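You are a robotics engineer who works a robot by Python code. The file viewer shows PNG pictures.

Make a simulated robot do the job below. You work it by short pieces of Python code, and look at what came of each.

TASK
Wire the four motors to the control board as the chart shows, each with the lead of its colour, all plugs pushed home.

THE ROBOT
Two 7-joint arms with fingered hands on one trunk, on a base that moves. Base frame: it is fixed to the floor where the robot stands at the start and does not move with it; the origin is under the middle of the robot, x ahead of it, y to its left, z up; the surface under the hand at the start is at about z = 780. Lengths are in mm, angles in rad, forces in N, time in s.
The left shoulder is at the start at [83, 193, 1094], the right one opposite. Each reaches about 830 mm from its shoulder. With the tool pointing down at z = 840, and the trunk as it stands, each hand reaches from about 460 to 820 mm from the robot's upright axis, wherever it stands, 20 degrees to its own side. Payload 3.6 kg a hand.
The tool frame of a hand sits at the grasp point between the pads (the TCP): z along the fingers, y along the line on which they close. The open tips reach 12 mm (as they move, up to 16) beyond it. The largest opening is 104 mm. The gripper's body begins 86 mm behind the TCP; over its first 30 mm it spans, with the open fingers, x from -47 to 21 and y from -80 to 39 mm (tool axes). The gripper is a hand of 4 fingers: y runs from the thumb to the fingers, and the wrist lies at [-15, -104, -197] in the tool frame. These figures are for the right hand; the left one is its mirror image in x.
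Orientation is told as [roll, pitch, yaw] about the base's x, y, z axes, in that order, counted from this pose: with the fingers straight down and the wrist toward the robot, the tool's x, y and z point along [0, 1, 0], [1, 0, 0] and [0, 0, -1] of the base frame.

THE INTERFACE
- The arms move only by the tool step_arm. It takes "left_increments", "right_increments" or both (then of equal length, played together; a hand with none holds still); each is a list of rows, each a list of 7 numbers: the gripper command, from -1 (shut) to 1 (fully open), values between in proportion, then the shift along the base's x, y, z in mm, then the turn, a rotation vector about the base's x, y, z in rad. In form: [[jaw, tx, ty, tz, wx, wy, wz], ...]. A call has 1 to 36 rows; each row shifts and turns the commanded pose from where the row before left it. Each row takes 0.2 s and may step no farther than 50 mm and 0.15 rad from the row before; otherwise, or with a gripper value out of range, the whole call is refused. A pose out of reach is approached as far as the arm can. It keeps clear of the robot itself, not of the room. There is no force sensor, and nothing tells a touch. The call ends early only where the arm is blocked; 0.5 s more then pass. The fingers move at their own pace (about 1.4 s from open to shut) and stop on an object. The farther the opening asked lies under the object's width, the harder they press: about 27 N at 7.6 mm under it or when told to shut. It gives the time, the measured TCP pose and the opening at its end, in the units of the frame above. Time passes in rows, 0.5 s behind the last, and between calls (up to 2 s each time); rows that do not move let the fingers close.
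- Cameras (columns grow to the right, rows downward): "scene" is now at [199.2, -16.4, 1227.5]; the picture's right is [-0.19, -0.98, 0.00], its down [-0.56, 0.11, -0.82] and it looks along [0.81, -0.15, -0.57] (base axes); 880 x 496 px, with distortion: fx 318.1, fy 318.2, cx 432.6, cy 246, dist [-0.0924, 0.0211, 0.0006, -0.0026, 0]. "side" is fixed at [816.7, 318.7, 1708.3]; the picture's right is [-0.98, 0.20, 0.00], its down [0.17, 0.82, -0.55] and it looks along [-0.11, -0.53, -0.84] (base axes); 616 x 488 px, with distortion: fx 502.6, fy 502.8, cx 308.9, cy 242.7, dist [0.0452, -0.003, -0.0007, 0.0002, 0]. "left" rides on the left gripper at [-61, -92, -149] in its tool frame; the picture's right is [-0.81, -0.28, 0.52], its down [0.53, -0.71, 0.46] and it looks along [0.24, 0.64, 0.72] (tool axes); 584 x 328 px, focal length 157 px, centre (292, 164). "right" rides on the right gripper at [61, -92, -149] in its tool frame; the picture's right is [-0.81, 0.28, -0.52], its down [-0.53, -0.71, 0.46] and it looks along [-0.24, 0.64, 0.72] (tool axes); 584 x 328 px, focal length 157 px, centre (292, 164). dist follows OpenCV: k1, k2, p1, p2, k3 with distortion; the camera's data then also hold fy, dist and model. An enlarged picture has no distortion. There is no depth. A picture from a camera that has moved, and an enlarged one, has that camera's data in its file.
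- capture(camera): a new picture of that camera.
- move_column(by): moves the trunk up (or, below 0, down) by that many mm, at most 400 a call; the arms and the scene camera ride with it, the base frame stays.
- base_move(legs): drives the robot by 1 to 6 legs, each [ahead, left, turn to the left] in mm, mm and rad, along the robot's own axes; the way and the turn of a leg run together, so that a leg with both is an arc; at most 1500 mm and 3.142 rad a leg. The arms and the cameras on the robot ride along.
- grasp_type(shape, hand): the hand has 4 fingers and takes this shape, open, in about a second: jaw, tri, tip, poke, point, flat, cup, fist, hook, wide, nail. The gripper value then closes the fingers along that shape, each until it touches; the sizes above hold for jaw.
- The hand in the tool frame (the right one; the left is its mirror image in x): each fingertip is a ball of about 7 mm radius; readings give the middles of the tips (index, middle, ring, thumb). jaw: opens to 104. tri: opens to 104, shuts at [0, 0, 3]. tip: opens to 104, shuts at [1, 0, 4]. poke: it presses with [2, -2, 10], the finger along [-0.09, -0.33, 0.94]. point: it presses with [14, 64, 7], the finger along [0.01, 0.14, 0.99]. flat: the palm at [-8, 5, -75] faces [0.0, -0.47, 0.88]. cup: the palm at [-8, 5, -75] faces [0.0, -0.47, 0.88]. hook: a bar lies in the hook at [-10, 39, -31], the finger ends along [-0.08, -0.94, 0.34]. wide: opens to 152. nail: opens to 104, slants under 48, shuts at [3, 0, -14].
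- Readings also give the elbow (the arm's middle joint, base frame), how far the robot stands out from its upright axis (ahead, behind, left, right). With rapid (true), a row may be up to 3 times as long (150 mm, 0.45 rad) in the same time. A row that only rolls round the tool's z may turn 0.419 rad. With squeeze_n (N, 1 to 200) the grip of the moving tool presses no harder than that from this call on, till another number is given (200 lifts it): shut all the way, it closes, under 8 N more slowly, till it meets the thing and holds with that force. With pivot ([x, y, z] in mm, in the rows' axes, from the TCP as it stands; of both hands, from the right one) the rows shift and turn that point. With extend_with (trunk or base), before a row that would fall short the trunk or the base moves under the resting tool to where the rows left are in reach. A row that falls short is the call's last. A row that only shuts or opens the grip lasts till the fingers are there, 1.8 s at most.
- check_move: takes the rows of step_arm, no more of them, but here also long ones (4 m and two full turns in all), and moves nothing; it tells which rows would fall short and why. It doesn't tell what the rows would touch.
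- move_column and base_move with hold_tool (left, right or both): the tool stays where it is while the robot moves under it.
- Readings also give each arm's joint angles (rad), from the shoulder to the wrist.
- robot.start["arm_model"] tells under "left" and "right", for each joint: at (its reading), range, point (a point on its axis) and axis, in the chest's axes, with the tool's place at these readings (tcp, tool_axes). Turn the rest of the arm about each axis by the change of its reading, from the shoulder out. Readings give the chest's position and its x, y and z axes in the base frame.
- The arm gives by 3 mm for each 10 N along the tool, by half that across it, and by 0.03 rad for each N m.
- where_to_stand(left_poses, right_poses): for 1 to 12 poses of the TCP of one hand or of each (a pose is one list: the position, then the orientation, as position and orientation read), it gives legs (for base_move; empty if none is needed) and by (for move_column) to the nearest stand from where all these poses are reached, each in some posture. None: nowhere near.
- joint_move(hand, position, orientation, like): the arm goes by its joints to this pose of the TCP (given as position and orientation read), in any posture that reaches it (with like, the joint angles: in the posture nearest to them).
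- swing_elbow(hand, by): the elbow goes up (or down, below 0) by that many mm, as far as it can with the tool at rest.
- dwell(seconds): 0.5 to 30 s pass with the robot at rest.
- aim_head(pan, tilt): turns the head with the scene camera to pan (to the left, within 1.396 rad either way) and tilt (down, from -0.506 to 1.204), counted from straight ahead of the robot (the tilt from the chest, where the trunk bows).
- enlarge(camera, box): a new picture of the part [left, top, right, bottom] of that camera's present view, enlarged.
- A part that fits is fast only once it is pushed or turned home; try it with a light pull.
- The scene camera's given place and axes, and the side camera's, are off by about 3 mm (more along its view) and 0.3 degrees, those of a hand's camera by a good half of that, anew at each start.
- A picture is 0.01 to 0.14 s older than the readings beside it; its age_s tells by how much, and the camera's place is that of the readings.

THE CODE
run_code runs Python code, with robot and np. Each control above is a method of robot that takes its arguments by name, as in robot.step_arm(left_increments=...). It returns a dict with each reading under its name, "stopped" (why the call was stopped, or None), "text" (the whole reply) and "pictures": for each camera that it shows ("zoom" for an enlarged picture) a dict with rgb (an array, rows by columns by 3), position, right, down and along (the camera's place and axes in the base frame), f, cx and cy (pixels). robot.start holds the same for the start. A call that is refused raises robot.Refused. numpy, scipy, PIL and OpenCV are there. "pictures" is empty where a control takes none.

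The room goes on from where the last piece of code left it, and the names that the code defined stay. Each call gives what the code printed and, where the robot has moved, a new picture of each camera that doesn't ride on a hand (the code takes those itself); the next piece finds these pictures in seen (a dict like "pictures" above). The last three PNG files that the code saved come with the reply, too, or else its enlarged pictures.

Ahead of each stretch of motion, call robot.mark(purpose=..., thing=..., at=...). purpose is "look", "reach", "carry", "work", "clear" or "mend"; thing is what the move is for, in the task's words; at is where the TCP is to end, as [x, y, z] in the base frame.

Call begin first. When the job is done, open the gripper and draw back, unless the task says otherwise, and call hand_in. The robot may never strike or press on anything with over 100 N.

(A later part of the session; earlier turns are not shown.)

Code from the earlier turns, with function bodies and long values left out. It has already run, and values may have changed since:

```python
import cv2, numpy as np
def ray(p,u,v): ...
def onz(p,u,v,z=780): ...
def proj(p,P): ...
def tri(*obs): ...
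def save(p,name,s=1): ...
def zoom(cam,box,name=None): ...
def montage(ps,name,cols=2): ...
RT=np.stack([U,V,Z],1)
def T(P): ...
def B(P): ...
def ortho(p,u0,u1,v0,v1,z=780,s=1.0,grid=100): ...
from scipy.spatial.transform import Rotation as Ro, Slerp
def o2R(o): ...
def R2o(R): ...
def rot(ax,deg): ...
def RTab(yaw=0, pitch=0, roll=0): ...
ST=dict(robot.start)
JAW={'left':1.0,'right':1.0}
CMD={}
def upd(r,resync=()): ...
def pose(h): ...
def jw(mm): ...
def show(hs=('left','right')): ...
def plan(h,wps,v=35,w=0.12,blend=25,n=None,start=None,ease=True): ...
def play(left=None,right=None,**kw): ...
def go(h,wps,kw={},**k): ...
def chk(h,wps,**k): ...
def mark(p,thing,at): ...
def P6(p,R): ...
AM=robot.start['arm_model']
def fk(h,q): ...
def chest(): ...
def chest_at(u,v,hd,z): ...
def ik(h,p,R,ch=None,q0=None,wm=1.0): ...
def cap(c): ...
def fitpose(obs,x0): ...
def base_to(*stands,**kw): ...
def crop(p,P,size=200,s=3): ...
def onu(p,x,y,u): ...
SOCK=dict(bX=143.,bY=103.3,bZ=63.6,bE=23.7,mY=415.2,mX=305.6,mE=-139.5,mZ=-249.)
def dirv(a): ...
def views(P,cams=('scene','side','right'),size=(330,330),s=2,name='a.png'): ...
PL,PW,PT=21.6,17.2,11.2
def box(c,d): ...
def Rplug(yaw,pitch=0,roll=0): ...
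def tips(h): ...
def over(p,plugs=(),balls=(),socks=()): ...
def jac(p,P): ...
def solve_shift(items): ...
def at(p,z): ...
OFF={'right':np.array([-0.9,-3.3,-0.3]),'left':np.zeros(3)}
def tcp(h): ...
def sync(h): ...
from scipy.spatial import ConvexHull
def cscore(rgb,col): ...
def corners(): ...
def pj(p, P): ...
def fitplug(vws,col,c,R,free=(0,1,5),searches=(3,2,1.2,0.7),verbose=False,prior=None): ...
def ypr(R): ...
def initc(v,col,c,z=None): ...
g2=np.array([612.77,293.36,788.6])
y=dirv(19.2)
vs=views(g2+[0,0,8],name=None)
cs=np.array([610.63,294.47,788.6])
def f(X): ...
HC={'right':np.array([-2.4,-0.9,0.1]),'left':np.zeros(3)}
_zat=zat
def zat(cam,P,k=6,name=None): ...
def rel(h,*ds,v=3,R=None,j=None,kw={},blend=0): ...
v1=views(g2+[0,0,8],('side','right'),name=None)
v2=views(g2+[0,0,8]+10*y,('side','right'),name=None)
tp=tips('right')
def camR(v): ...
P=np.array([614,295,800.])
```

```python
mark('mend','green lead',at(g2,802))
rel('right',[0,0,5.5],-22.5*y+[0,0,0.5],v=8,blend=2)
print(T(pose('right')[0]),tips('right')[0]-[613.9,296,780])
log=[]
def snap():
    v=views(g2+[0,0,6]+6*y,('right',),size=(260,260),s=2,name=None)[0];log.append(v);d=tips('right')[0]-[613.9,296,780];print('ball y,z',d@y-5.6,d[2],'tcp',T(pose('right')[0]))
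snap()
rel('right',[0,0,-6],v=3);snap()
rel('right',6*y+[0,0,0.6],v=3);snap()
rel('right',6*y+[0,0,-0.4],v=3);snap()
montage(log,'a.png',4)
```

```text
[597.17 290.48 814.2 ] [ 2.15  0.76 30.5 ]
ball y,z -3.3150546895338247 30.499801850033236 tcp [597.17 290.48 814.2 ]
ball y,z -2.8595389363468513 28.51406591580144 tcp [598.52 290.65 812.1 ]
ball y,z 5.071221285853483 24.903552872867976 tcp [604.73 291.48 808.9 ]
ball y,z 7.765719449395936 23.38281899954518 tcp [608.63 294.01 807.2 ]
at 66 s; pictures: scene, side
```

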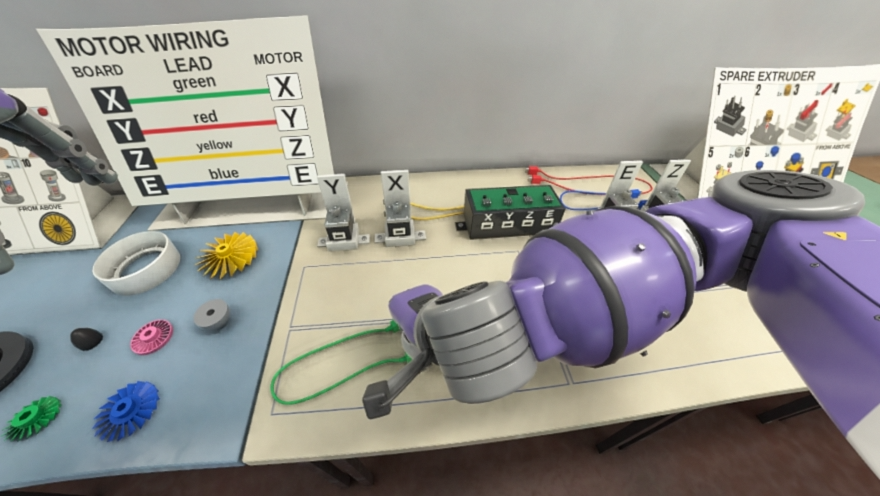

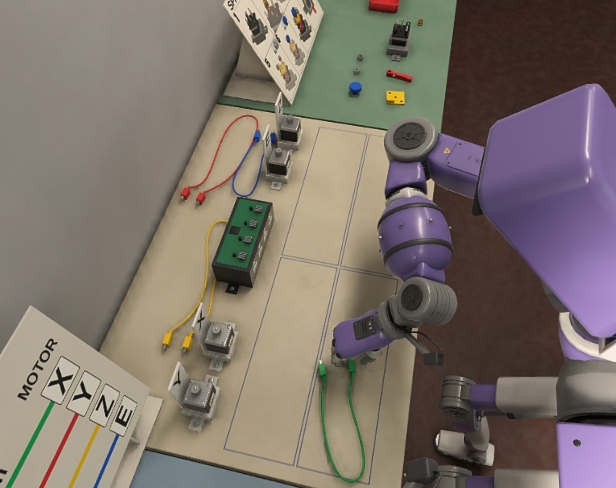

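```python
montage(log,'b.png',4)
for v in log: print(T(v['position']),np.rad2deg(T(Ro.from_matrix(camR(v)@camR(log[0]).T).as_rotvec())))
r=robot.capture(camera='right');print(r['text'])
print(T(r['pictures']['right']['position']),T(log[-1]['position']-pose('right')[1]@HC['right']))
```

```text
[490.81 316.29 964.5 ] [-0. -0. -0.]
[490.6  315.54 959.39] [ 0.24 -0.51  0.04]
[498.58 318.04 958.49] [ 0.03 -0.42 -0.1 ]
[502.4  319.77 957.51] [ 0.06 -0.1  -0.04]
taken
[502.51 322.24 957.7 ] [502.47 322.33 957.6 ]
at 66 s; pictures: none, as the robot has not moved
```

View /workdir/runs/start0/b.png

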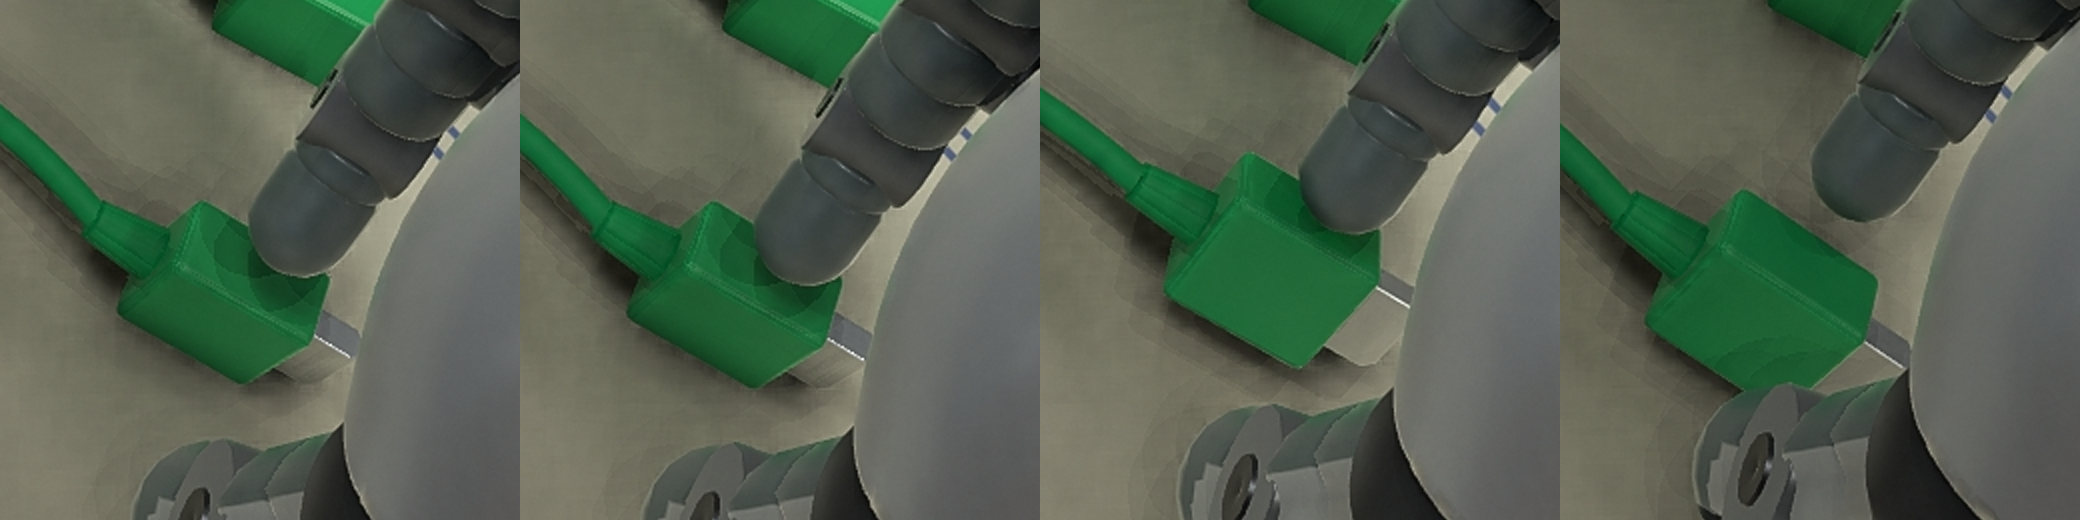

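```python
def fit_roll(v,c0,yaw,psi):
    best=[]
    for ps in psi:
        R=Rplug(yaw,0,90-ps);h=(abs(R[2])*[PL,PW,PT]).sum()/2
        c=initc(v,'green',at(c0,780+h));c,R=fitplug([v],'green',c,R,free=(0,1,5));
        q,z=pj(v,c+corners()@R.T);k=v['f']/z.mean();m=np.zeros(v['rgb'].shape[:2],np.uint8);cv2.fillConvexPoly(m,q[ConvexHull(q).vertices].round().astype(np.int32),1)
        n=int(2*k)|1;m=cv2.dilate(m,cv2.getStructuringElement(cv2.MORPH_ELLIPSE,(n,n)));S=cscore(v['rgb'],'green')>0.5
        best.append((round(((m>0)&S).sum()/k/k-3*((m>0)&~S).sum()/k/k*0.2),ps,c,R))
    return sorted(best,key=lambda b:-b[0])
out=[]
for v in log:
    b=fit_roll(v,g2,-70.5,range(-10,50,5));print([(x[0],x[1]) for x in b[:4]],b[0][2],ypr(b[0][3]),(b[0][2]-[613.9,296,780])@y)
    out.append(over(v,[(b[0][2],b[0][3])]))
vs=views(g2,('side',),size=(260,260),name=None)
c,R=fitplug(vs,'green',initc(vs[0],'green',g2+[-6,0,0]),Rplug(-70,0,90),verbose=True);print(c,ypr(R))
montage(out+[over(vs[0],[(c,R)])],'c.png',3)
```

```text
[(399, 10), (398, 5), (397, 0), (390, 15)] [613.87 295.28 789.44] [-70.55  -0.    80.  ] -0.26525871473544094
[(377, 0), (376, 5), (373, 10), (370, -5)] [612.36 295.97 788.6 ] [-70.27   0.    90.  ] -1.4589387828170273
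[(441, 25), (441, 30), (438, 20), (437, 35)] [617.46 297.2  790.16] [-69.55   0.    65.  ] 3.755073236350185
[(441, 25), (439, 30), (438, 15), (438, 20)] [611.87 296.68 790.16] [-74.72   0.    65.  ] -1.6904983488613554
n [64] med 0.06 mad 0.08
[604.46 294.03 788.6 ] [-74.68   0.    90.  ]
at 66 s; pictures: c.png
```

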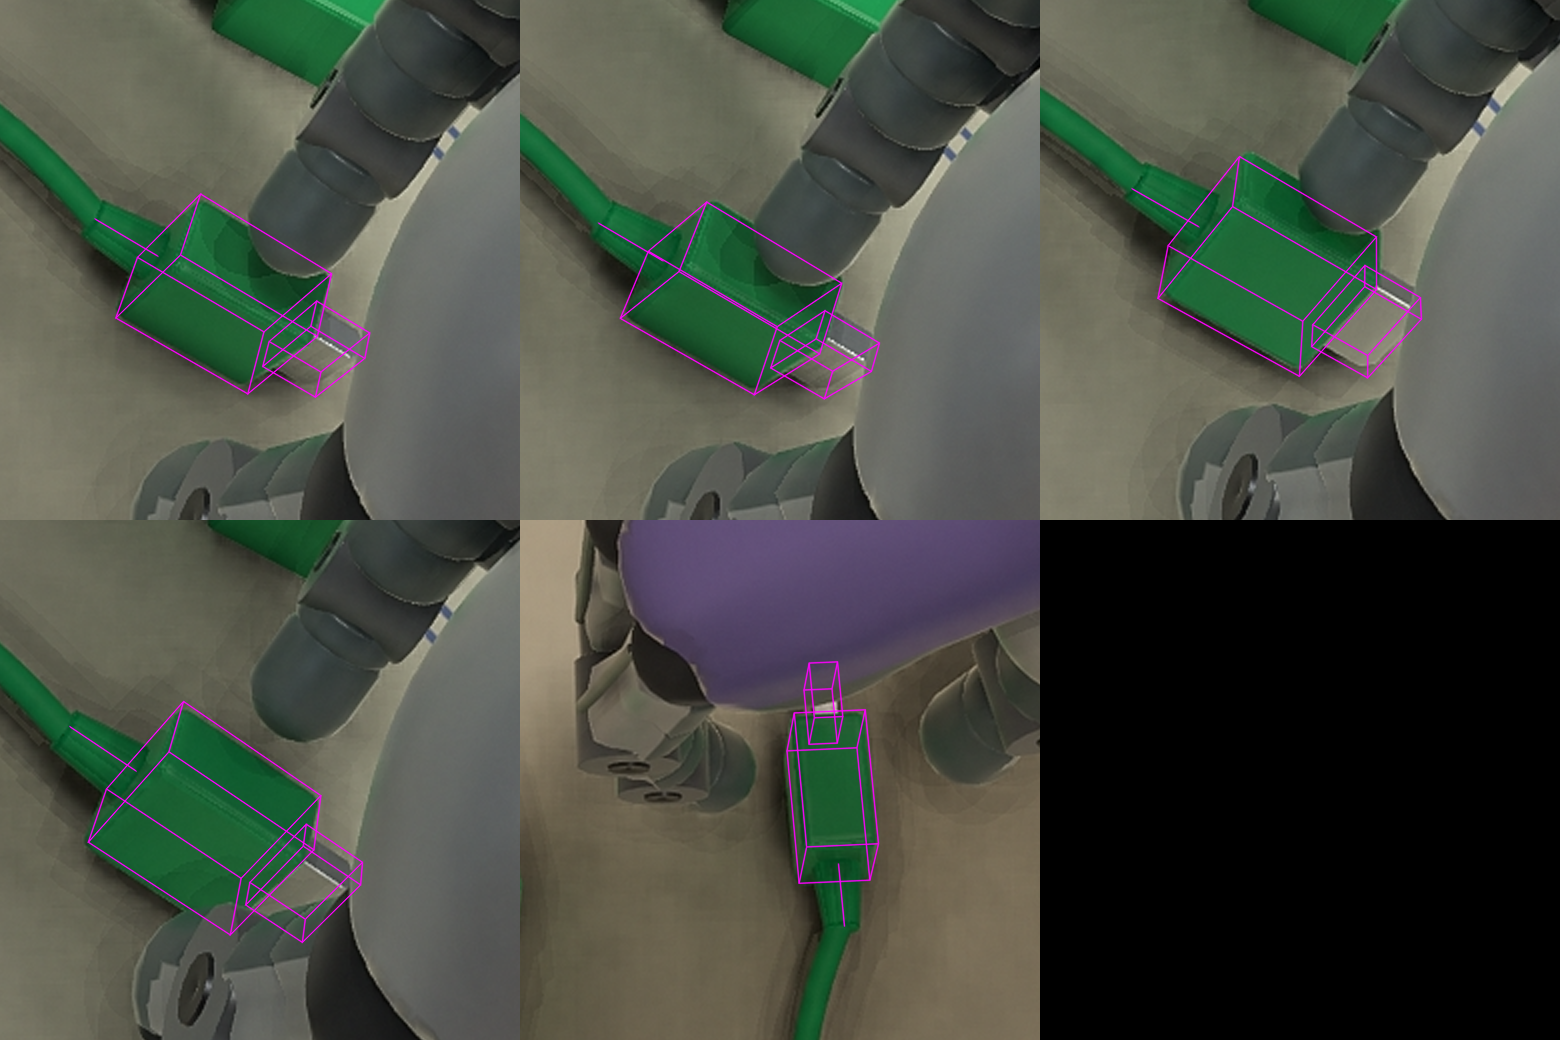

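```python
def rodr(a,t):
    K=np.array([[0,-a[2],a[1]],[a[2],0,-a[0]],[-a[1],a[0],0]]);return np.eye(3)+np.sin(t)*K+(1-np.cos(t))*K@K
AX={h:np.array(AM[h]['axis'])/np.linalg.norm(AM[h]['axis'],axis=1)[:,None] for h in AM};PTS={h:np.array(AM[h]['point']) for h in AM}
def fk(h,q):
    m=AM[h];R=np.eye(3);t=np.zeros(3);pts=[];axs=[]
    for i in range(7):
        a=AX[h][i];p=PTS[h][i];pts.append(R@p+t);axs.append(R@a);Ri=rodr(a,q[i]-m['at'][i]);t=R@(p-Ri@p)+t;R=R@Ri
    return R@np.array(m['tcp'])+t,R@np.array(m['tool_axes']).T,np.array(pts),np.array(axs)
def ik(h,p,R,ch=None,q0=None,it=60):
    c,C=ch or chest();pc=C.T@(B(p)-c);Rc=C.T@R;rg=np.array(AM[h]['range']);mid=rg.mean(1);half=(rg[:,1]-rg[:,0])/2
    q=np.array(ST[h+'_joint angles'] if q0 is None else q0,float)
    for k in range(it):
        a,b,pts,axs=fk(h,q);e=np.r_[pc-a,200*cv2.Rodrigues(Rc@b.T)[0].ravel()]
        J=np.vstack([np.cross(axs,a-pts).T,200*axs.T]);Ji=J.T@np.linalg.inv(J@J.T+25*np.eye(6))
        g=-((q-mid)/half)**5/half*0.5;n=np.linalg.svd(J)[2][-1]
        dq=Ji@e+(n*(n@g) if k<it-6 else 0);m=abs(dq).max()
        if m>0.25: dq*=0.25/m
        q=np.clip(q+dq,rg[:,0],rg[:,1])
        if m<1e-3: break
    a,b,pts,axs=fk(h,q);e=np.r_[pc-a,200*cv2.Rodrigues(Rc@b.T)[0].ravel()]
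    return dict(q=q,err=round(float(np.linalg.norm(e)),1),marg=round(float((half-abs(q-mid)).min()),2),elbow=T(c+C@pts[3]),wrist=T(c+C@pts[5]))
def grip(Rp,c,kind,a,tilt,side=1,thumb=-1,off=0.):
    """tool pose (table pos, base R) on a plug with axes Rp=(A,W,T). kind T: closes on broad faces, hand on +W side*side, leaning to the tongue by tilt.
       kind W: closes on narrow faces, hand on T*side, leaning to the cable by tilt. thumb: sign of the axis on which the thumb lies."""
    A,W,Tt=Rp.T;t=np.deg2rad(tilt)
    if kind=='T': d=np.sin(t)*A+np.cos(t)*W*side;yv=-thumb*Tt;o=W*side
    else: d=-np.sin(t)*A+np.cos(t)*Tt*side;yv=-thumb*W;o=Tt*side
    z=-d;Rt=np.stack([np.cross(yv,z),yv,z],1)
    return c+a*A+off*o-3.8*z,RT@Rt
qL=[1.7,0.65,-1.3,1.9,0.8,-1.3,0.5]
def Rhand(yaw,rho,pitch=0):  # plug axes; rho=0 standing (W up), rho>0: W tilts to the right
    return rot([0,0,1],yaw)@rot([0,1,0],pitch)@rot([1,0,0],90+rho)
res=[]
for P in([700,280,900],[740,280,900]):
  for yaw in(-60,-40,-20,0):
    for rho in(30,50,70):
      for pit in(-20,0):
        Rp=Rhand(yaw,rho,pit)
        p1,R1=grip(Rp,np.array(P,float),'T',6.5,15,1,+1);p2,R2=grip(Rp,np.array(P,float),'W',-5,45,-1,-1)
        a=ik('right',p1,R1,None,qL);b=ik('left',p2,R2,None,qL)
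        print(P,yaw,rho,pit,'R',a['err'],a['marg'],a['q'],a['wrist'].round(),a['elbow'][2].round(),'L',b['err'],b['marg'],b['q'],b['wrist'].round(),b['elbow'][2].round())
```

```text
-0.58  2.21 -0.57 -0.    1.  ] [554. 103. 894.] 854.0 L 0.0 0.52 [ 1.22  0.44 -0.5   1.55  2.1  -1.49 -2.26] [748. 498. 955.] 875.0
[700, 280, 900] -60 70 0 R 0.0 0.36 [ 0.55  0.56 -0.43  2.15 -0.52  0.1   1.14] [551. 109. 867.] 819.0 L 0.0 0.55 [ 1.46  0.52 -0.75  1.55  2.1  -1.45 -1.94] [ 762.  473. 1008.] 928.0
[700, 280, 900] -40 30 -20 R 0.0 0.26 [ 1.53  0.94 -1.08  2.25  0.93 -0.66  0.25] [ 604.  118. 1031.] 983.0 L 0.0 0.78 [ 1.5   0.7  -1.39  1.42  0.16  1.22  0.34] [724. 501. 840.] 939.0
[700, 280, 900] -40 30 0 R 0.0 0.4 [ 1.46  0.96 -1.01  2.11  1.38 -0.54  0.08] [ 637.   91. 1013.] 976.0 L 0.0 0.67 [ 0.96  0.28 -0.24  1.58  2.12 -1.33 -1.67] [714. 509. 886.] 821.0
[700, 280, 900] -40 50 -20 R 0.0 0.34 [ 1.53  1.07 -1.3   2.17  0.8  -0.04  0.2 ] [605.  82. 965.] 995.0 L 0.0 0.85 [ 1.65  0.84 -1.49  1.66  0.05  0.91  0.25] [703. 510. 900.] 983.0
[700, 280, 900] -40 50 0 R 0.0 0.44 [ 1.64  1.07 -1.48  2.08  0.87  0.16  0.48] [619.  70. 942.] 1008.0 L 0.0 0.78 [ 1.09  0.47 -0.42  1.73  2.02 -1.23 -1.68] [710. 504. 950.] 855.0
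[700, 280, 900] -40 70 -20 R 0.0 0.55 [ 1.3   1.   -1.19  1.96  0.42  0.46  0.37] [623.  64. 894.] 954.0 L 0.0 0.61 [ 1.84  0.94 -1.63  1.91 -0.13  0.56  0.27] [670. 501. 955.] 1026.0
[700, 280, 900] -40 70 0 R 0.0 0.59 [ 1.19  0.95 -1.13  1.92  0.58  0.52  0.49] [618.  69. 867.] 933.0 L 0.0 0.64 [ 1.33  0.68 -0.74  1.88  1.93 -1.04 -1.66] [ 692.  483. 1008.] 919.0
[700, 280, 900] -20 30 -20 R 0.0 0.5 [ 1.5   0.88 -0.96  2.01  1.69 -0.74 -0.62] [ 665.   95. 1031.] 972.0 L 0.0 0.76 [ 1.07  0.75 -0.93  1.75 -0.01  0.79  0.27] [647. 496. 840.] 882.0
[700, 280, 900] -20 30 0 R 0.0 0.7 [ 1.35  0.72 -0.73  1.82  1.85 -0.99 -0.57] [ 705.   81. 1013.] 930.0 L 0.0 0.6 [ 1.37  0.92 -1.27  1.92  0.35  0.52  0.32] [635. 500. 886.] 947.0
[700, 280, 900] -20 50 -20 R 0.0 0.64 [ 1.05  0.63 -0.44  1.88  1.93 -0.95 -1.16] [678.  61. 965.] 870.0 L 0.0 0.53 [ 1.3   0.93 -1.17  1.99  0.04  0.42  0.12] [624. 497. 900.] 941.0
[700, 280, 900] -20 50 0 R 0.0 0.75 [ 1.01  0.52 -0.34  1.76  1.95 -1.07 -0.92] [696.  55. 942.] 851.0 L 0.0 0.46 [ 1.81  0.98 -1.65  2.05  0.37  0.27  0.27] [633. 494. 950.] 1023.0
[700, 280, 900] -20 70 -20 R 0.0 0.73 [ 0.92  0.33 -0.17  1.64  2.09 -1.28 -1.52] [702.  51. 894.] 820.0 L 0.0 0.32 [ 1.65  1.   -1.49  2.19  0.21  0.01 -0.12] [596. 478. 955.] 1000.0
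[700, 280, 900] -20 70 0 R 0.0 0.66 [ 0.87  0.26 -0.12  1.61  2.1  -1.25 -1.26] [695.  53. 867.] 809.0 L 0.0 0.35 [ 1.68  0.94 -1.31  2.16  1.53 -0.39 -1.05] [ 623.  468. 1008.] 1004.0
[700, 280, 900] 0 30 -20 R 0.0 0.79 [ 1.46  0.66 -0.77  1.72  1.95 -1.18 -1.05] [ 730.   94. 1031.] 942.0 L 0.0 0.52 [ 0.57  0.41 -0.41  2.   -0.73  0.53  0.61] [577. 465. 840.] 799.0
[700, 280, 900] 0 30 0 R 0.0 0.65 [ 1.49  0.55 -0.76  1.49  2.04 -1.36 -0.89] [ 773.   94. 1013.] 939.0 L 0.0 0.35 [ 0.76  0.69 -0.67  2.16 -0.53  0.07  0.84] [563. 465. 886.] 847.0
[700, 280, 900] 0 50 -20 R 0.0 0.63 [ 1.25  0.49 -0.49  1.52  2.1  -1.38 -1.36] [754.  67. 965.] 886.0 L 0.0 0.29 [ 0.92  0.81 -0.87  2.22 -0.81 -0.07  0.72] [555. 458. 900.] 878.0
[700, 280, 900] 0 50 0 R 0.0 0.56 [ 1.27  0.43 -0.47  1.39  2.14 -1.44 -1.11] [773.  67. 942.] 883.0 L 0.0 0.22 [ 1.27  0.92 -1.13  2.29 -0.06 -0.29  0.49] [563. 458. 950.] 937.0
[700, 280, 900] 0 70 -20 R 0.0 0.4 [ 1.21  0.32 -0.37  1.24  2.28 -1.61 -1.62] [780.  65. 894.] 865.0 L 0.0 0.13 [ 1.39  0.88 -1.31  2.38 -0.21 -0.58  0.16] [535. 430. 955.] 943.0
[700, 280, 900] 0 70 0 R 0.0 0.43 [ 1.15  0.27 -0.29  1.21  2.26 -1.58 -1.32] [773.  65. 867.] 851.0 L 0.0 0.15 [ 1.55  0.86 -1.24  2.36  0.44 -0.68  0.02] [ 563.  430. 1008.] 972.0
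[740, 280, 900] -60 30 -20 R 0.0 0.25 [ 1.56  0.81 -1.13  2.27  0.44 -0.97  0.76] [ 594.  161. 1031.] 971.0 L 1.9 0.0 [ 1.48  0.08 -0.39  0.53  2.33 -2.01 -2.25] [838. 479. 840.] 918.0
[740, 280, 900] -60 30 0 R 0.0 0.32 [ 1.42  0.88 -1.    2.19  0.63 -0.71  0.84] [ 616.  124. 1013.] 957.0 L 0.0 0.23 [ 1.42  0.2  -0.47  0.85  2.3  -1.78 -1.87] [832. 490. 886.] 904.0
[740, 280, 900] -60 50 -20 R 0.0 0.26 [ 1.24  0.89 -1.    2.25  0.01 -0.52  0.84] [583. 127. 965.] 931.0 L 0.0 0.24 [ 1.39  0.25 -0.5   0.99  2.27 -1.76 -2.31] [822. 495. 900.] 898.0
[740, 280, 900] -60 50 0 R 0.0 0.33 [ 1.05  0.85 -0.81  2.18  0.08 -0.35  1.  ] [592. 110. 942.] 902.0 L 0.0 0.34 [ 1.48  0.32 -0.64  1.07  2.23 -1.66 -1.97] [826. 487. 950.] 922.0
[740, 280, 900] -60 70 -20 R 0.0 0.44 [ 0.83  0.72 -0.63  2.08 -0.37  0.03  0.86] [594. 103. 894.] 858.0 L 0.0 0.45 [ 1.34  0.38 -0.53  1.34  2.1  -1.55 -2.33] [788. 498. 955.] 894.0
[740, 280, 900] -60 70 0 R 0.0 0.49 [ 0.69  0.56 -0.49  2.02 -0.34  0.11  1.02] [591. 109. 867.] 823.0 L 0.0 0.48 [ 1.55  0.44 -0.78  1.32  2.11 -1.52 -2.03] [ 802.  473. 1008.] 944.0
[740, 280, 900] -40 30 -20 R 0.0 0.42 [ 1.57  0.88 -1.08  2.09  1.05 -0.64  0.11] [ 644.  118. 1031.] 983.0 L 0.0 0.68 [ 1.55  0.59 -1.38  1.2   0.15  1.32  0.4 ] [764. 501. 840.] 940.0
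[740, 280, 900] -40 30 0 R 0.0 0.57 [ 1.48  0.86 -0.97  1.94  1.5  -0.6  -0.08] [ 677.   91. 1013.] 966.0 L 0.0 0.62 [ 1.09  0.25 -0.26  1.38  2.12 -1.39 -1.72] [754. 509. 886.] 839.0
[740, 280, 900] -40 50 -20 R 0.0 0.49 [ 1.79  1.01 -1.55  2.02  0.91  0.08  0.18] [645.  82. 965.] 1023.0 L 0.0 1.0 [ 1.69  0.75 -1.49  1.47  0.05  1.01  0.29] [743. 510. 900.] 983.0
[740, 280, 900] -40 50 0 R 0.0 0.59 [ 1.77  1.   -1.58  1.92  0.72  0.23  0.69] [659.  70. 942.] 1018.0 L 0.0 0.71 [ 1.2   0.41 -0.43  1.53  2.02 -1.29 -1.74] [750. 504. 950.] 868.0
[740, 280, 900] -40 70 -20 R 0.0 0.7 [ 1.48  0.94 -1.34  1.81  0.48  0.53  0.38] [663.  64. 894.] 967.0 L 0.0 0.78 [ 1.86  0.86 -1.61  1.73 -0.13  0.66  0.3 ] [710. 501. 955.] 1024.0
[740, 280, 900] -40 70 0 R 0.0 0.74 [ 1.37  0.9  -1.27  1.77  0.62  0.58  0.53] [658.  69. 867.] 945.0 L 0.0 0.82 [ 1.38  0.58 -0.71  1.7   1.92 -1.14 -1.73] [ 732.  483. 1008.] 918.0
[740, 280, 900] -20 30 -20 R 0.0 0.68 [ 1.5   0.77 -0.89  1.84  1.73 -0.84 -0.72] [ 705.   95. 1031.] 960.0 L 0.0 0.92 [ 1.24  0.71 -1.08  1.59  0.11  0.85  0.22] [687. 496. 840.] 900.0
[740, 280, 900] -20 30 0 R 0.0 0.88 [ 1.41  0.62 -0.7   1.63  1.85 -1.08 -0.64] [ 745.   81. 1013.] 929.0 L 0.0 0.76 [ 1.51  0.85 -1.38  1.76  0.39  0.59  0.34] [675. 500. 886.] 959.0
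[740, 280, 900] -20 50 -20 R 0.0 0.81 [ 1.14  0.54 -0.43  1.7   1.92 -1.04 -1.2 ] [718.  61. 965.] 872.0 L 0.0 0.68 [ 1.43  0.87 -1.25  1.83  0.09  0.49  0.13] [664. 497. 900.] 950.0
[740, 280, 900] -20 50 0 R 0.0 0.85 [ 1.12  0.45 -0.35  1.58  1.95 -1.14 -0.97] [736.  55. 942.] 860.0 L 0.0 0.62 [ 1.86  0.91 -1.66  1.89  0.29  0.35  0.39] [673. 494. 950.] 1027.0
[740, 280, 900] -20 70 -20 R 0.0 0.68 [ 1.05  0.29 -0.19  1.45  2.09 -1.33 -1.57] [742.  51. 894.] 836.0 L 0.0 0.47 [ 1.77  0.94 -1.57  2.04  0.26  0.1  -0.11] [636. 478. 955.] 1013.0
[740, 280, 900] -20 70 0 R 0.0 0.63 [ 1.    0.23 -0.13  1.42  2.1  -1.29 -1.3 ] [735.  53. 867.] 825.0 L 0.0 0.51 [ 1.6   0.85 -1.16  2.    1.68 -0.51 -1.25] [ 663.  468. 1008.] 981.0
[740, 280, 900] 0 30 -20 R 0.0 0.75 [ 1.53  0.57 -0.77  1.52  1.95 -1.26 -1.13] [ 770.   94. 1031.] 948.0 L 0.0 0.65 [ 0.72  0.42 -0.47  1.86 -0.61  0.52  0.53] [617. 465. 840.] 807.0
[740, 280, 900] 0 30 0 R 0.0 0.58 [ 1.59  0.46 -0.78  1.25  2.05 -1.43 -0.98] [ 813.   94. 1013.] 954.0 L 0.0 0.49 [ 0.89  0.67 -0.72  2.03 -0.33  0.11  0.71] [603. 465. 886.] 854.0
[740, 280, 900] 0 50 -20 R 0.0 0.56 [ 1.37  0.42 -0.52  1.3   2.1  -1.45 -1.44] [794.  67. 965.] 904.0 L 0.0 0.43 [ 1.    0.75 -0.87  2.09 -0.64  0.    0.59] [595. 458. 900.] 877.0
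[740, 280, 900] 0 50 0 R 0.0 0.49 [ 1.4   0.36 -0.51  1.14  2.14 -1.52 -1.19] [813.  67. 942.] 906.0 L 0.0 0.36 [ 1.35  0.87 -1.14  2.15  0.09 -0.22  0.39] [603. 458. 950.] 941.0
[740, 280, 900] 0 70 -20 R 0.0 0.31 [ 1.37  0.27 -0.4   0.96  2.27 -1.7  -1.71] [820.  65. 894.] 895.0 L 0.0 0.27 [ 1.44  0.85 -1.29  2.25 -0.13 -0.48  0.14] [575. 430. 955.] 949.0
[740, 280, 900] 0 70 0 R 0.0 0.34 [ 1.32  0.22 -0.31  0.93  2.25 -1.66 -1.41] [813.  65. 867.] 882.0 L 0.0 0.3 [ 1.6   0.83 -1.24  2.22  0.57 -0.6  -0.09] [ 603.  430. 1008.] 977.0
at 66 s; pictures: none, as the robot has not moved
```

```python
v=views(g2,('right',),size=(260,260),name=None)[0]
c,R=fitplug([v],'green',[607.8,296,788.6],Rplug(-74.7,0,90),verbose=True);print(c,ypr(R));gA=(c,R)
print(grip(R,c,'T',6.5,15,1,+1)[0],ik('right',*grip(R,c,'T',6.5,15,1,+1)))
for st in[(215,293,0),(250,200,0),(250,120,0)]:
  ch=chest_at(*st,1101)
  for be in(30,45):
    for s in('bX','mX'):
        Rp=Rhand(0,90);p2,R2=grip(Rp,np.array([824,SOCK[s],812.5]),'W',-5,be,-1,-1)
        b=ik('left',p2,R2,ch,[1.4,.6,-.7,1.5,1.9,-1.1,-1.0]);print(st,be,s,b['err'],b['marg'],b['q'],b['wrist'].round(),b['elbow'].round())
```

```text
n [45] med 0.02 mad 0.02
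[609.49 295.84 788.6 ] [-74.5  -0.   90. ]
[611.49 288.63 792.27] {'q': array([ 1.59,  0.76, -1.45,  2.4 ,  0.51, -1.3 ,  1.46]), 'err': 0.0, 'marg': 0.11, 'elbow': array([507.53, -90.66, 961.79]), 'wrist': array([528.33, 197.6 , 978.94])}
(215, 293, 0) 30 bX 0.0 0.53 [ 1.73  0.12 -1.28  1.35  0.98 -0.9  -0.58] [732. 248. 994.] [586. 497. 971.]
(215, 293, 0) 30 mX 0.0 0.87 [ 1.56  0.53 -1.05  1.64  1.13 -0.98 -0.84] [732. 410. 994.] [540. 622. 947.]
(215, 293, 0) 45 bX 0.0 0.57 [ 1.6   0.16 -1.26  1.52  0.56 -0.85 -0.48] [688. 248. 965.] [567. 509. 935.]
(215, 293, 0) 45 mX 0.0 0.71 [ 1.41  0.58 -1.01  1.81  0.81 -0.84 -0.8 ] [688. 410. 965.] [511. 635. 918.]
(250, 200, 0) 30 bX 0.0 0.8 [ 1.59  0.42 -1.15  1.72  0.95 -1.   -0.59] [732. 248. 994.] [589. 494. 943.]
(250, 200, 0) 30 mX 0.0 0.68 [ 1.42  0.8  -0.91  1.83  1.27 -0.98 -0.96] [732. 410. 994.] [518. 601. 949.]
(250, 200, 0) 45 bX 0.0 0.65 [ 1.42  0.43 -1.1   1.87  0.59 -0.94 -0.58] [688. 248. 965.] [560. 500. 905.]
(250, 200, 0) 45 mX 0.0 0.53 [ 1.25  0.86 -0.86  1.98  0.99 -0.78 -0.95] [688. 410. 965.] [485. 614. 930.]
(250, 120, 0) 30 bX 0.0 0.7 [ 1.51  0.62 -1.04  1.81  1.08 -0.99 -0.75] [732. 248. 994.] [557. 472. 942.]
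(250, 120, 0) 30 mX 0.0 0.73 [ 1.33  0.94 -0.77  1.78  1.47 -0.99 -1.21] [732. 410. 994.] [483. 553. 958.]
(250, 120, 0) 45 bX 0.0 0.55 [ 1.35  0.65 -0.99  1.96  0.75 -0.87 -0.73] [688. 248. 965.] [526. 482. 912.]
(250, 120, 0) 45 mX 0.0 0.58 [ 1.14  1.02 -0.71  1.93  1.3  -0.71 -1.25] [688. 410. 965.] [446. 569. 950.]
at 66 s; pictures: 150_zoom.png
```

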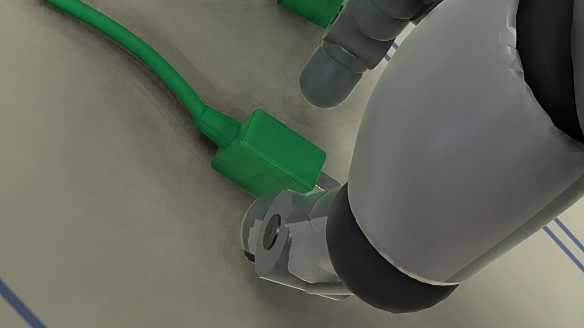

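```python
OFF['right']=np.zeros(3);sync('right')
p1,R1=grip(gA[1],gA[0],'T',5.8,15,1,+1,off=1.4)
mark('reach','green lead',p1)
go('right',[(p1,R1,jw(22))],v=8,w=0.08);show(['right'])
v0=views(gA[0],('side','right'),size=(260,260),name=None)
play(right=[[-1,0,0,0,0,0,0]],squeeze_n=12);show(['right']);print(ST['right_fingertips'])
v1=views(gA[0],('side','right'),size=(260,260),name=None)
montage(v0+v1,'a.png',4)
```

```text
right T [610.7  289.68 793.8 ] rpy [15.18 -0.29 15.65] w 22.0 err [-0.61  0.37  0.13] [ 0.25 -0.23  0.15] elbow [ 530.86  -90.46 1012.1 ] q [ 1.84  0.76 -1.72  2.4   0.51 -1.2   1.64]
base [215.2  293.46] -0.39 chest [ 281.69  296.38 1101.3 ] t 67.4
right T [610.53 289.82 793.9 ] rpy [15.18 -0.29 15.65] w 9.1 err [-0.78  0.51  0.23] [ 0.25 -0.23  0.15] elbow [ 530.86  -90.46 1012.1 ] q [ 1.84  0.76 -1.72  2.4   0.51 -1.2   1.64]
base [215.2  293.46] -0.39 chest [ 281.69  296.38 1101.2 ] t 68.5
[[1.1, 8.4, 4.0], [-9.6, -3.2, -48.2], [-24.6, -6.3, -57.4], [-0.5, -13.8, 3.0]]
at 68 s; pictures: scene, side
```

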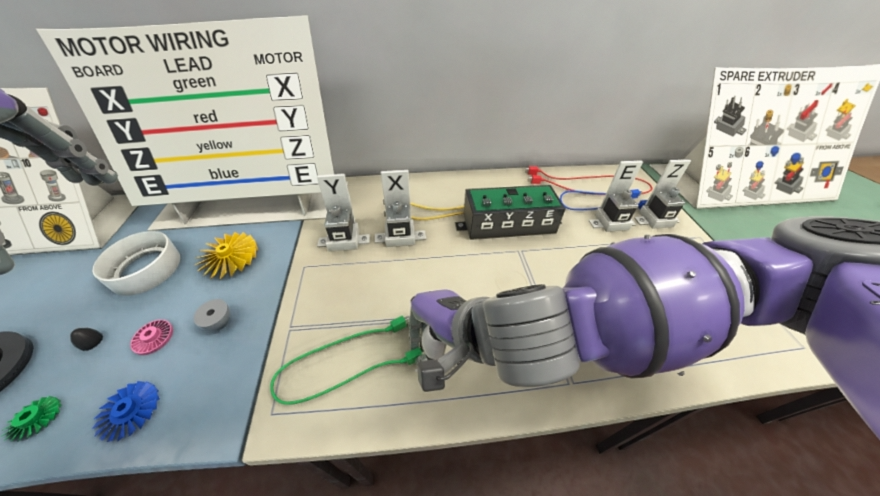

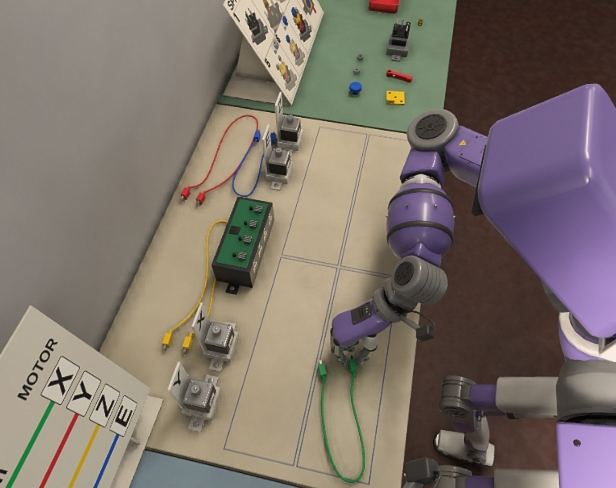

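```python
sc_=views(gA[0],('scene',),size=(260,260),name=None)
montage(v0+sc_+v1,'a.png',3)
```

```text
at 68 s; pictures: a.png
```

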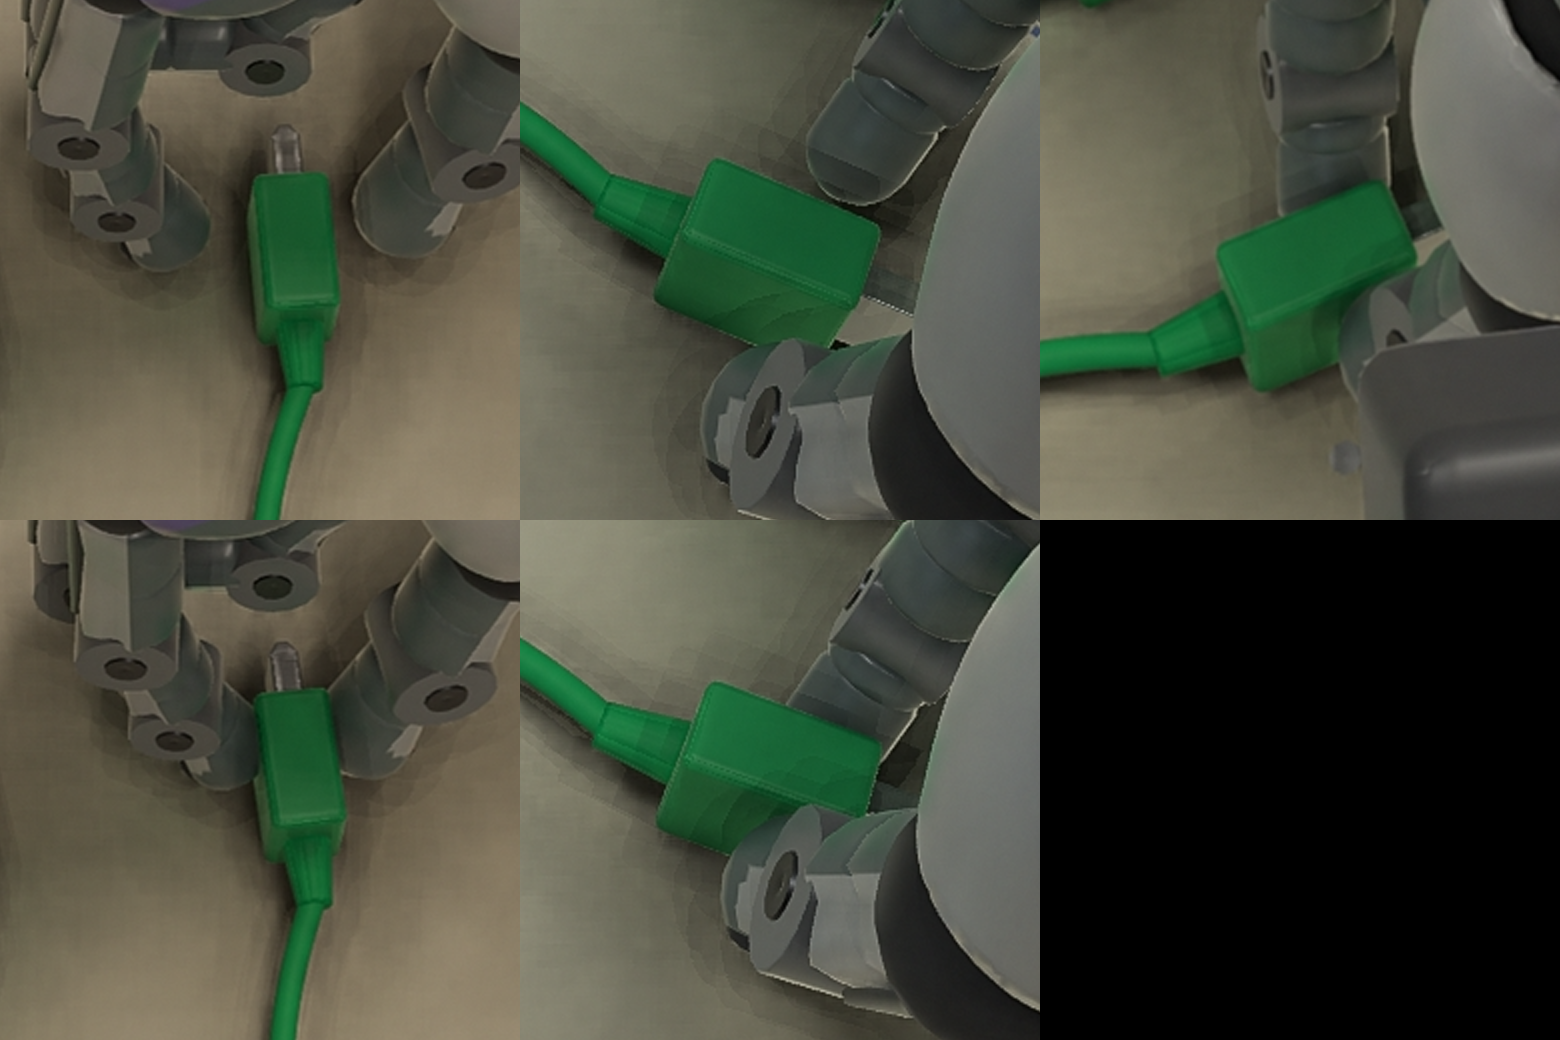

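```python
c,R=fitplug([v1[1]],'green',gA[0],gA[1],verbose=True);print(c,ypr(R))
def inhand(h,c,R):
    p,Rh=pose(h);return Rh.T@(B(c)-p),Rh.T@RT@R
def held(h,ih,ps=None):
    p,Rh=ps or pose(h);return T(p+Rh@ih[0]),RT.T@Rh@ih[1]
def hand_for(ih,c,R):
    Rh=RT@R@ih[1].T;return np.array(c)-T(Rh@ih[0]),Rh
IH={'right':inhand('right',c,R)};print(IH)
HP=np.array([720,270,935.]);HR=Rhand(-25,60)
p1,R1=hand_for(IH['right'],HP,HR);p2,R2=grip(HR,HP,'W',-5,42,-1,-1)
p2s=p2-45*T(R2[:,2])
print(ik('right',p1,R1));print(ik('left',p2s,R2));print(ik('left',p2,R2))
wr=[(tcp('right')+[0,0,30],None,None),(p1,R1,None)];wl=[(p2s,R2,jw(28))]
chk('right',wr);chk('left',wl);
```

```text
n [36] med -0.0 mad 0.03
[609.15 296.47 788.6 ] [-70.94   0.    90.  ]
{'right': (array([5.15, 0.44, 6.89]), array([[-0.96,  0.26, -0.06],
       [ 0.06,  0.  , -1.  ],
       [-0.26, -0.97, -0.02]]))}
{'q': array([ 1.51,  0.97, -1.23,  1.78,  0.07,  0.6 ,  1.31]), 'err': 0.0, 'marg': 0.73, 'elbow': array([ 464.16, -137.6 ,  979.15]), 'wrist': array([687.  ,  41.96, 935.38])}
{'q': array([ 1.21,  0.67, -0.48,  2.06,  1.77, -0.98, -1.23]), 'err': 0.0, 'marg': 0.45, 'elbow': array([469.73, 672.54, 902.42]), 'wrist': array([ 655.45,  506.4 , 1049.78])}
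{'q': array([ 1.24,  0.6 , -0.59,  1.96,  1.72, -0.93, -1.3 ]), 'err': 0.0, 'marg': 0.55, 'elbow': array([481.31, 651.89, 894.43]), 'wrist': array([ 675.67,  478.52, 1020.82])}
every row is in reach
right fingertips at the last pose, as now bent (base frame): [[773.0, -51.0, 944.0], [751.0, -100.0, 956.0], [758.0, -117.0, 953.0], [764.0, -59.0, 925.0]]
every row is in reach
left fingertips at the last pose, as now bent (base frame): [[715.0, -43.0, 989.0], [727.0, -50.0, 999.0], [738.0, -53.0, 1012.0], [796.0, 22.0, 935.0]]
at 68 s; pictures: scene, side
```

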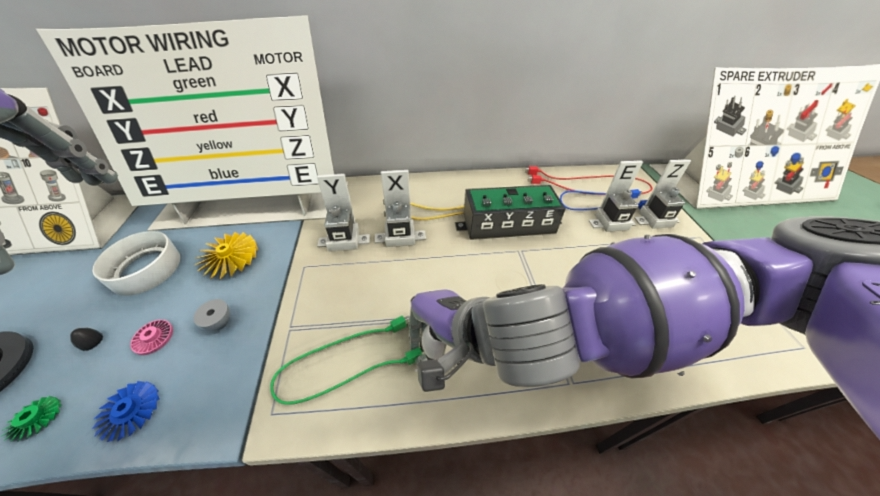

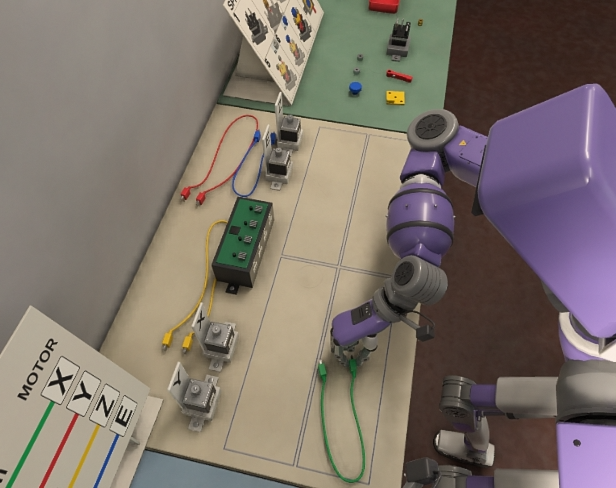

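```python
HP=np.array([720,270,940.]);HR=Rhand(-25,55)
p1,R1=hand_for(IH['right'],HP,HR);p2,R2=grip(HR,HP,'W',-5,42,-1,-1);p2s=p2-45*T(R2[:,2])
mark('carry','green lead',p1)
r=upd(robot.grasp_type(shape='tip',hand='left'));JAW['left']=1.0
sync('left');sync('right')
rr=plan('right',[(tcp('right')+[0,0,30],None,None),(p1,R1,None)],v=25,w=0.11)
ll=plan('left',[(p2s,R2,jw(28))],v=30,w=0.11,n=len(rr)+1)
play(left=ll,right=rr);show();print(ST['right_fingertips'],ST['left_fingertips'])
c,R=held('right',IH['right'])
vs=views(c,('scene','side','right','left'),size=(300,300),name=None)
montage([over(v,[(c,R)],list(tips('right')[[0,3]])+list(tips('left')[[0,3]])) for v in vs],'a.png',2)
```

```text
left T [694.72 305.78 970.  ] rpy [  42.17  -34.89 -114.93] w 26.5 err [0.05 1.01 0.29] [ 0.04 -0.17  0.17] elbow [460.42 679.14 901.8 ] q [ 1.18  0.7  -0.48  2.04  1.87 -0.92 -1.29]
right T [725.22 262.28 941.7 ] rpy [ 19.77 -54.89  59.25] w 7.8 err [ 1.16 -0.49 -0.63] [-0.31 -0.02 -0.03] elbow [ 481.59 -148.04 1037.8 ] q [ 1.89  1.   -1.66  1.82  0.36  0.56  1.15]
base [215.2  293.46] -0.39 chest [ 281.6   296.34 1101.5 ] t 73.4
[[2.8, 9.8, 4.5], [-9.2, -1.7, -58.6], [-24.1, -4.1, -64.4], [1.3, -12.6, 2.1]] [[-1.0, 17.9, 3.7], [8.5, -3.4, -47.2], [25.6, -6.8, -54.7], [-0.3, -20.3, 3.6]]
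at 74 s; pictures: scene, side, a.png
```

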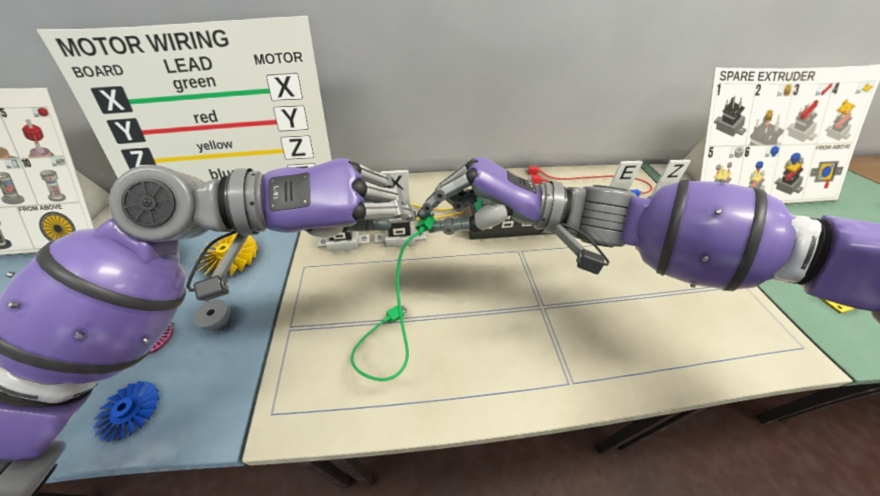

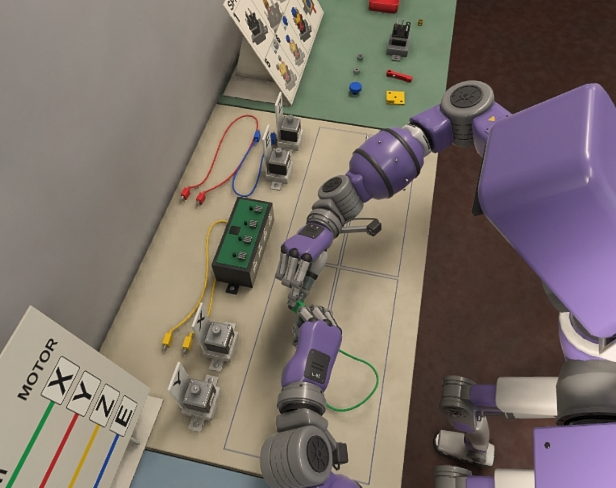

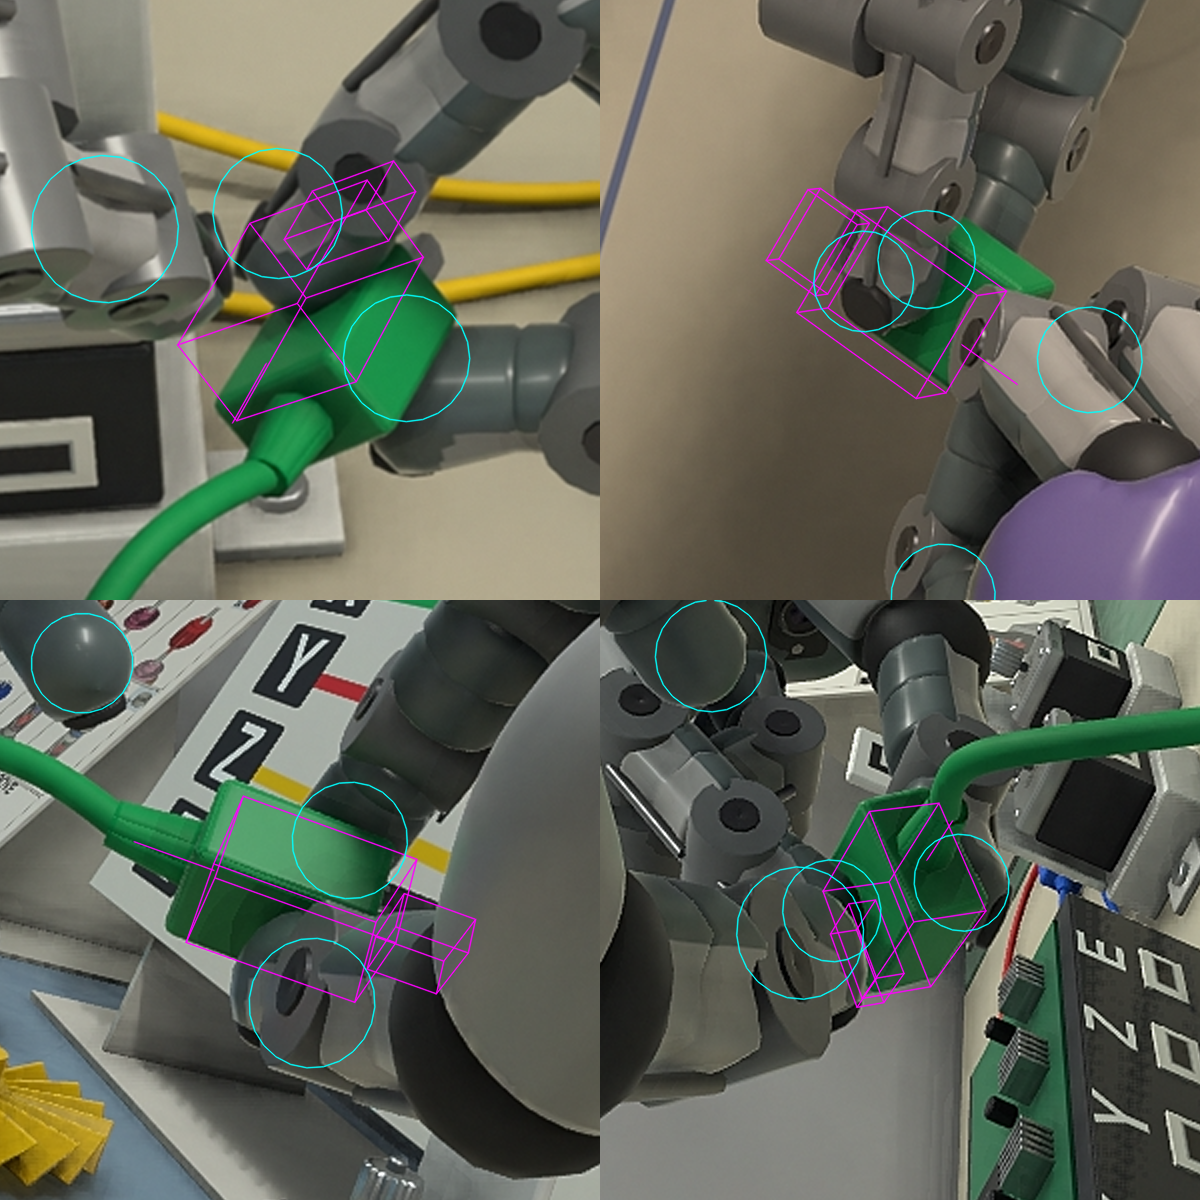

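```python
tl=tips('left');tr=tips('right')
a=zat('left',tl[0],6);b=zat('right',tl[0],6);g=zat('scene',[665,315,788],6)
montage([over(crop(a,tl[0],200,3),[],tl[[0,3]]),over(crop(b,tl[0],200,3),[],tl[[0,3]]),crop(g,[665,315,788],300,2)],'a.png',3)
save(cap('left'),'b.png',2)
```

```text
at 74 s; pictures: a.png, b.png
```

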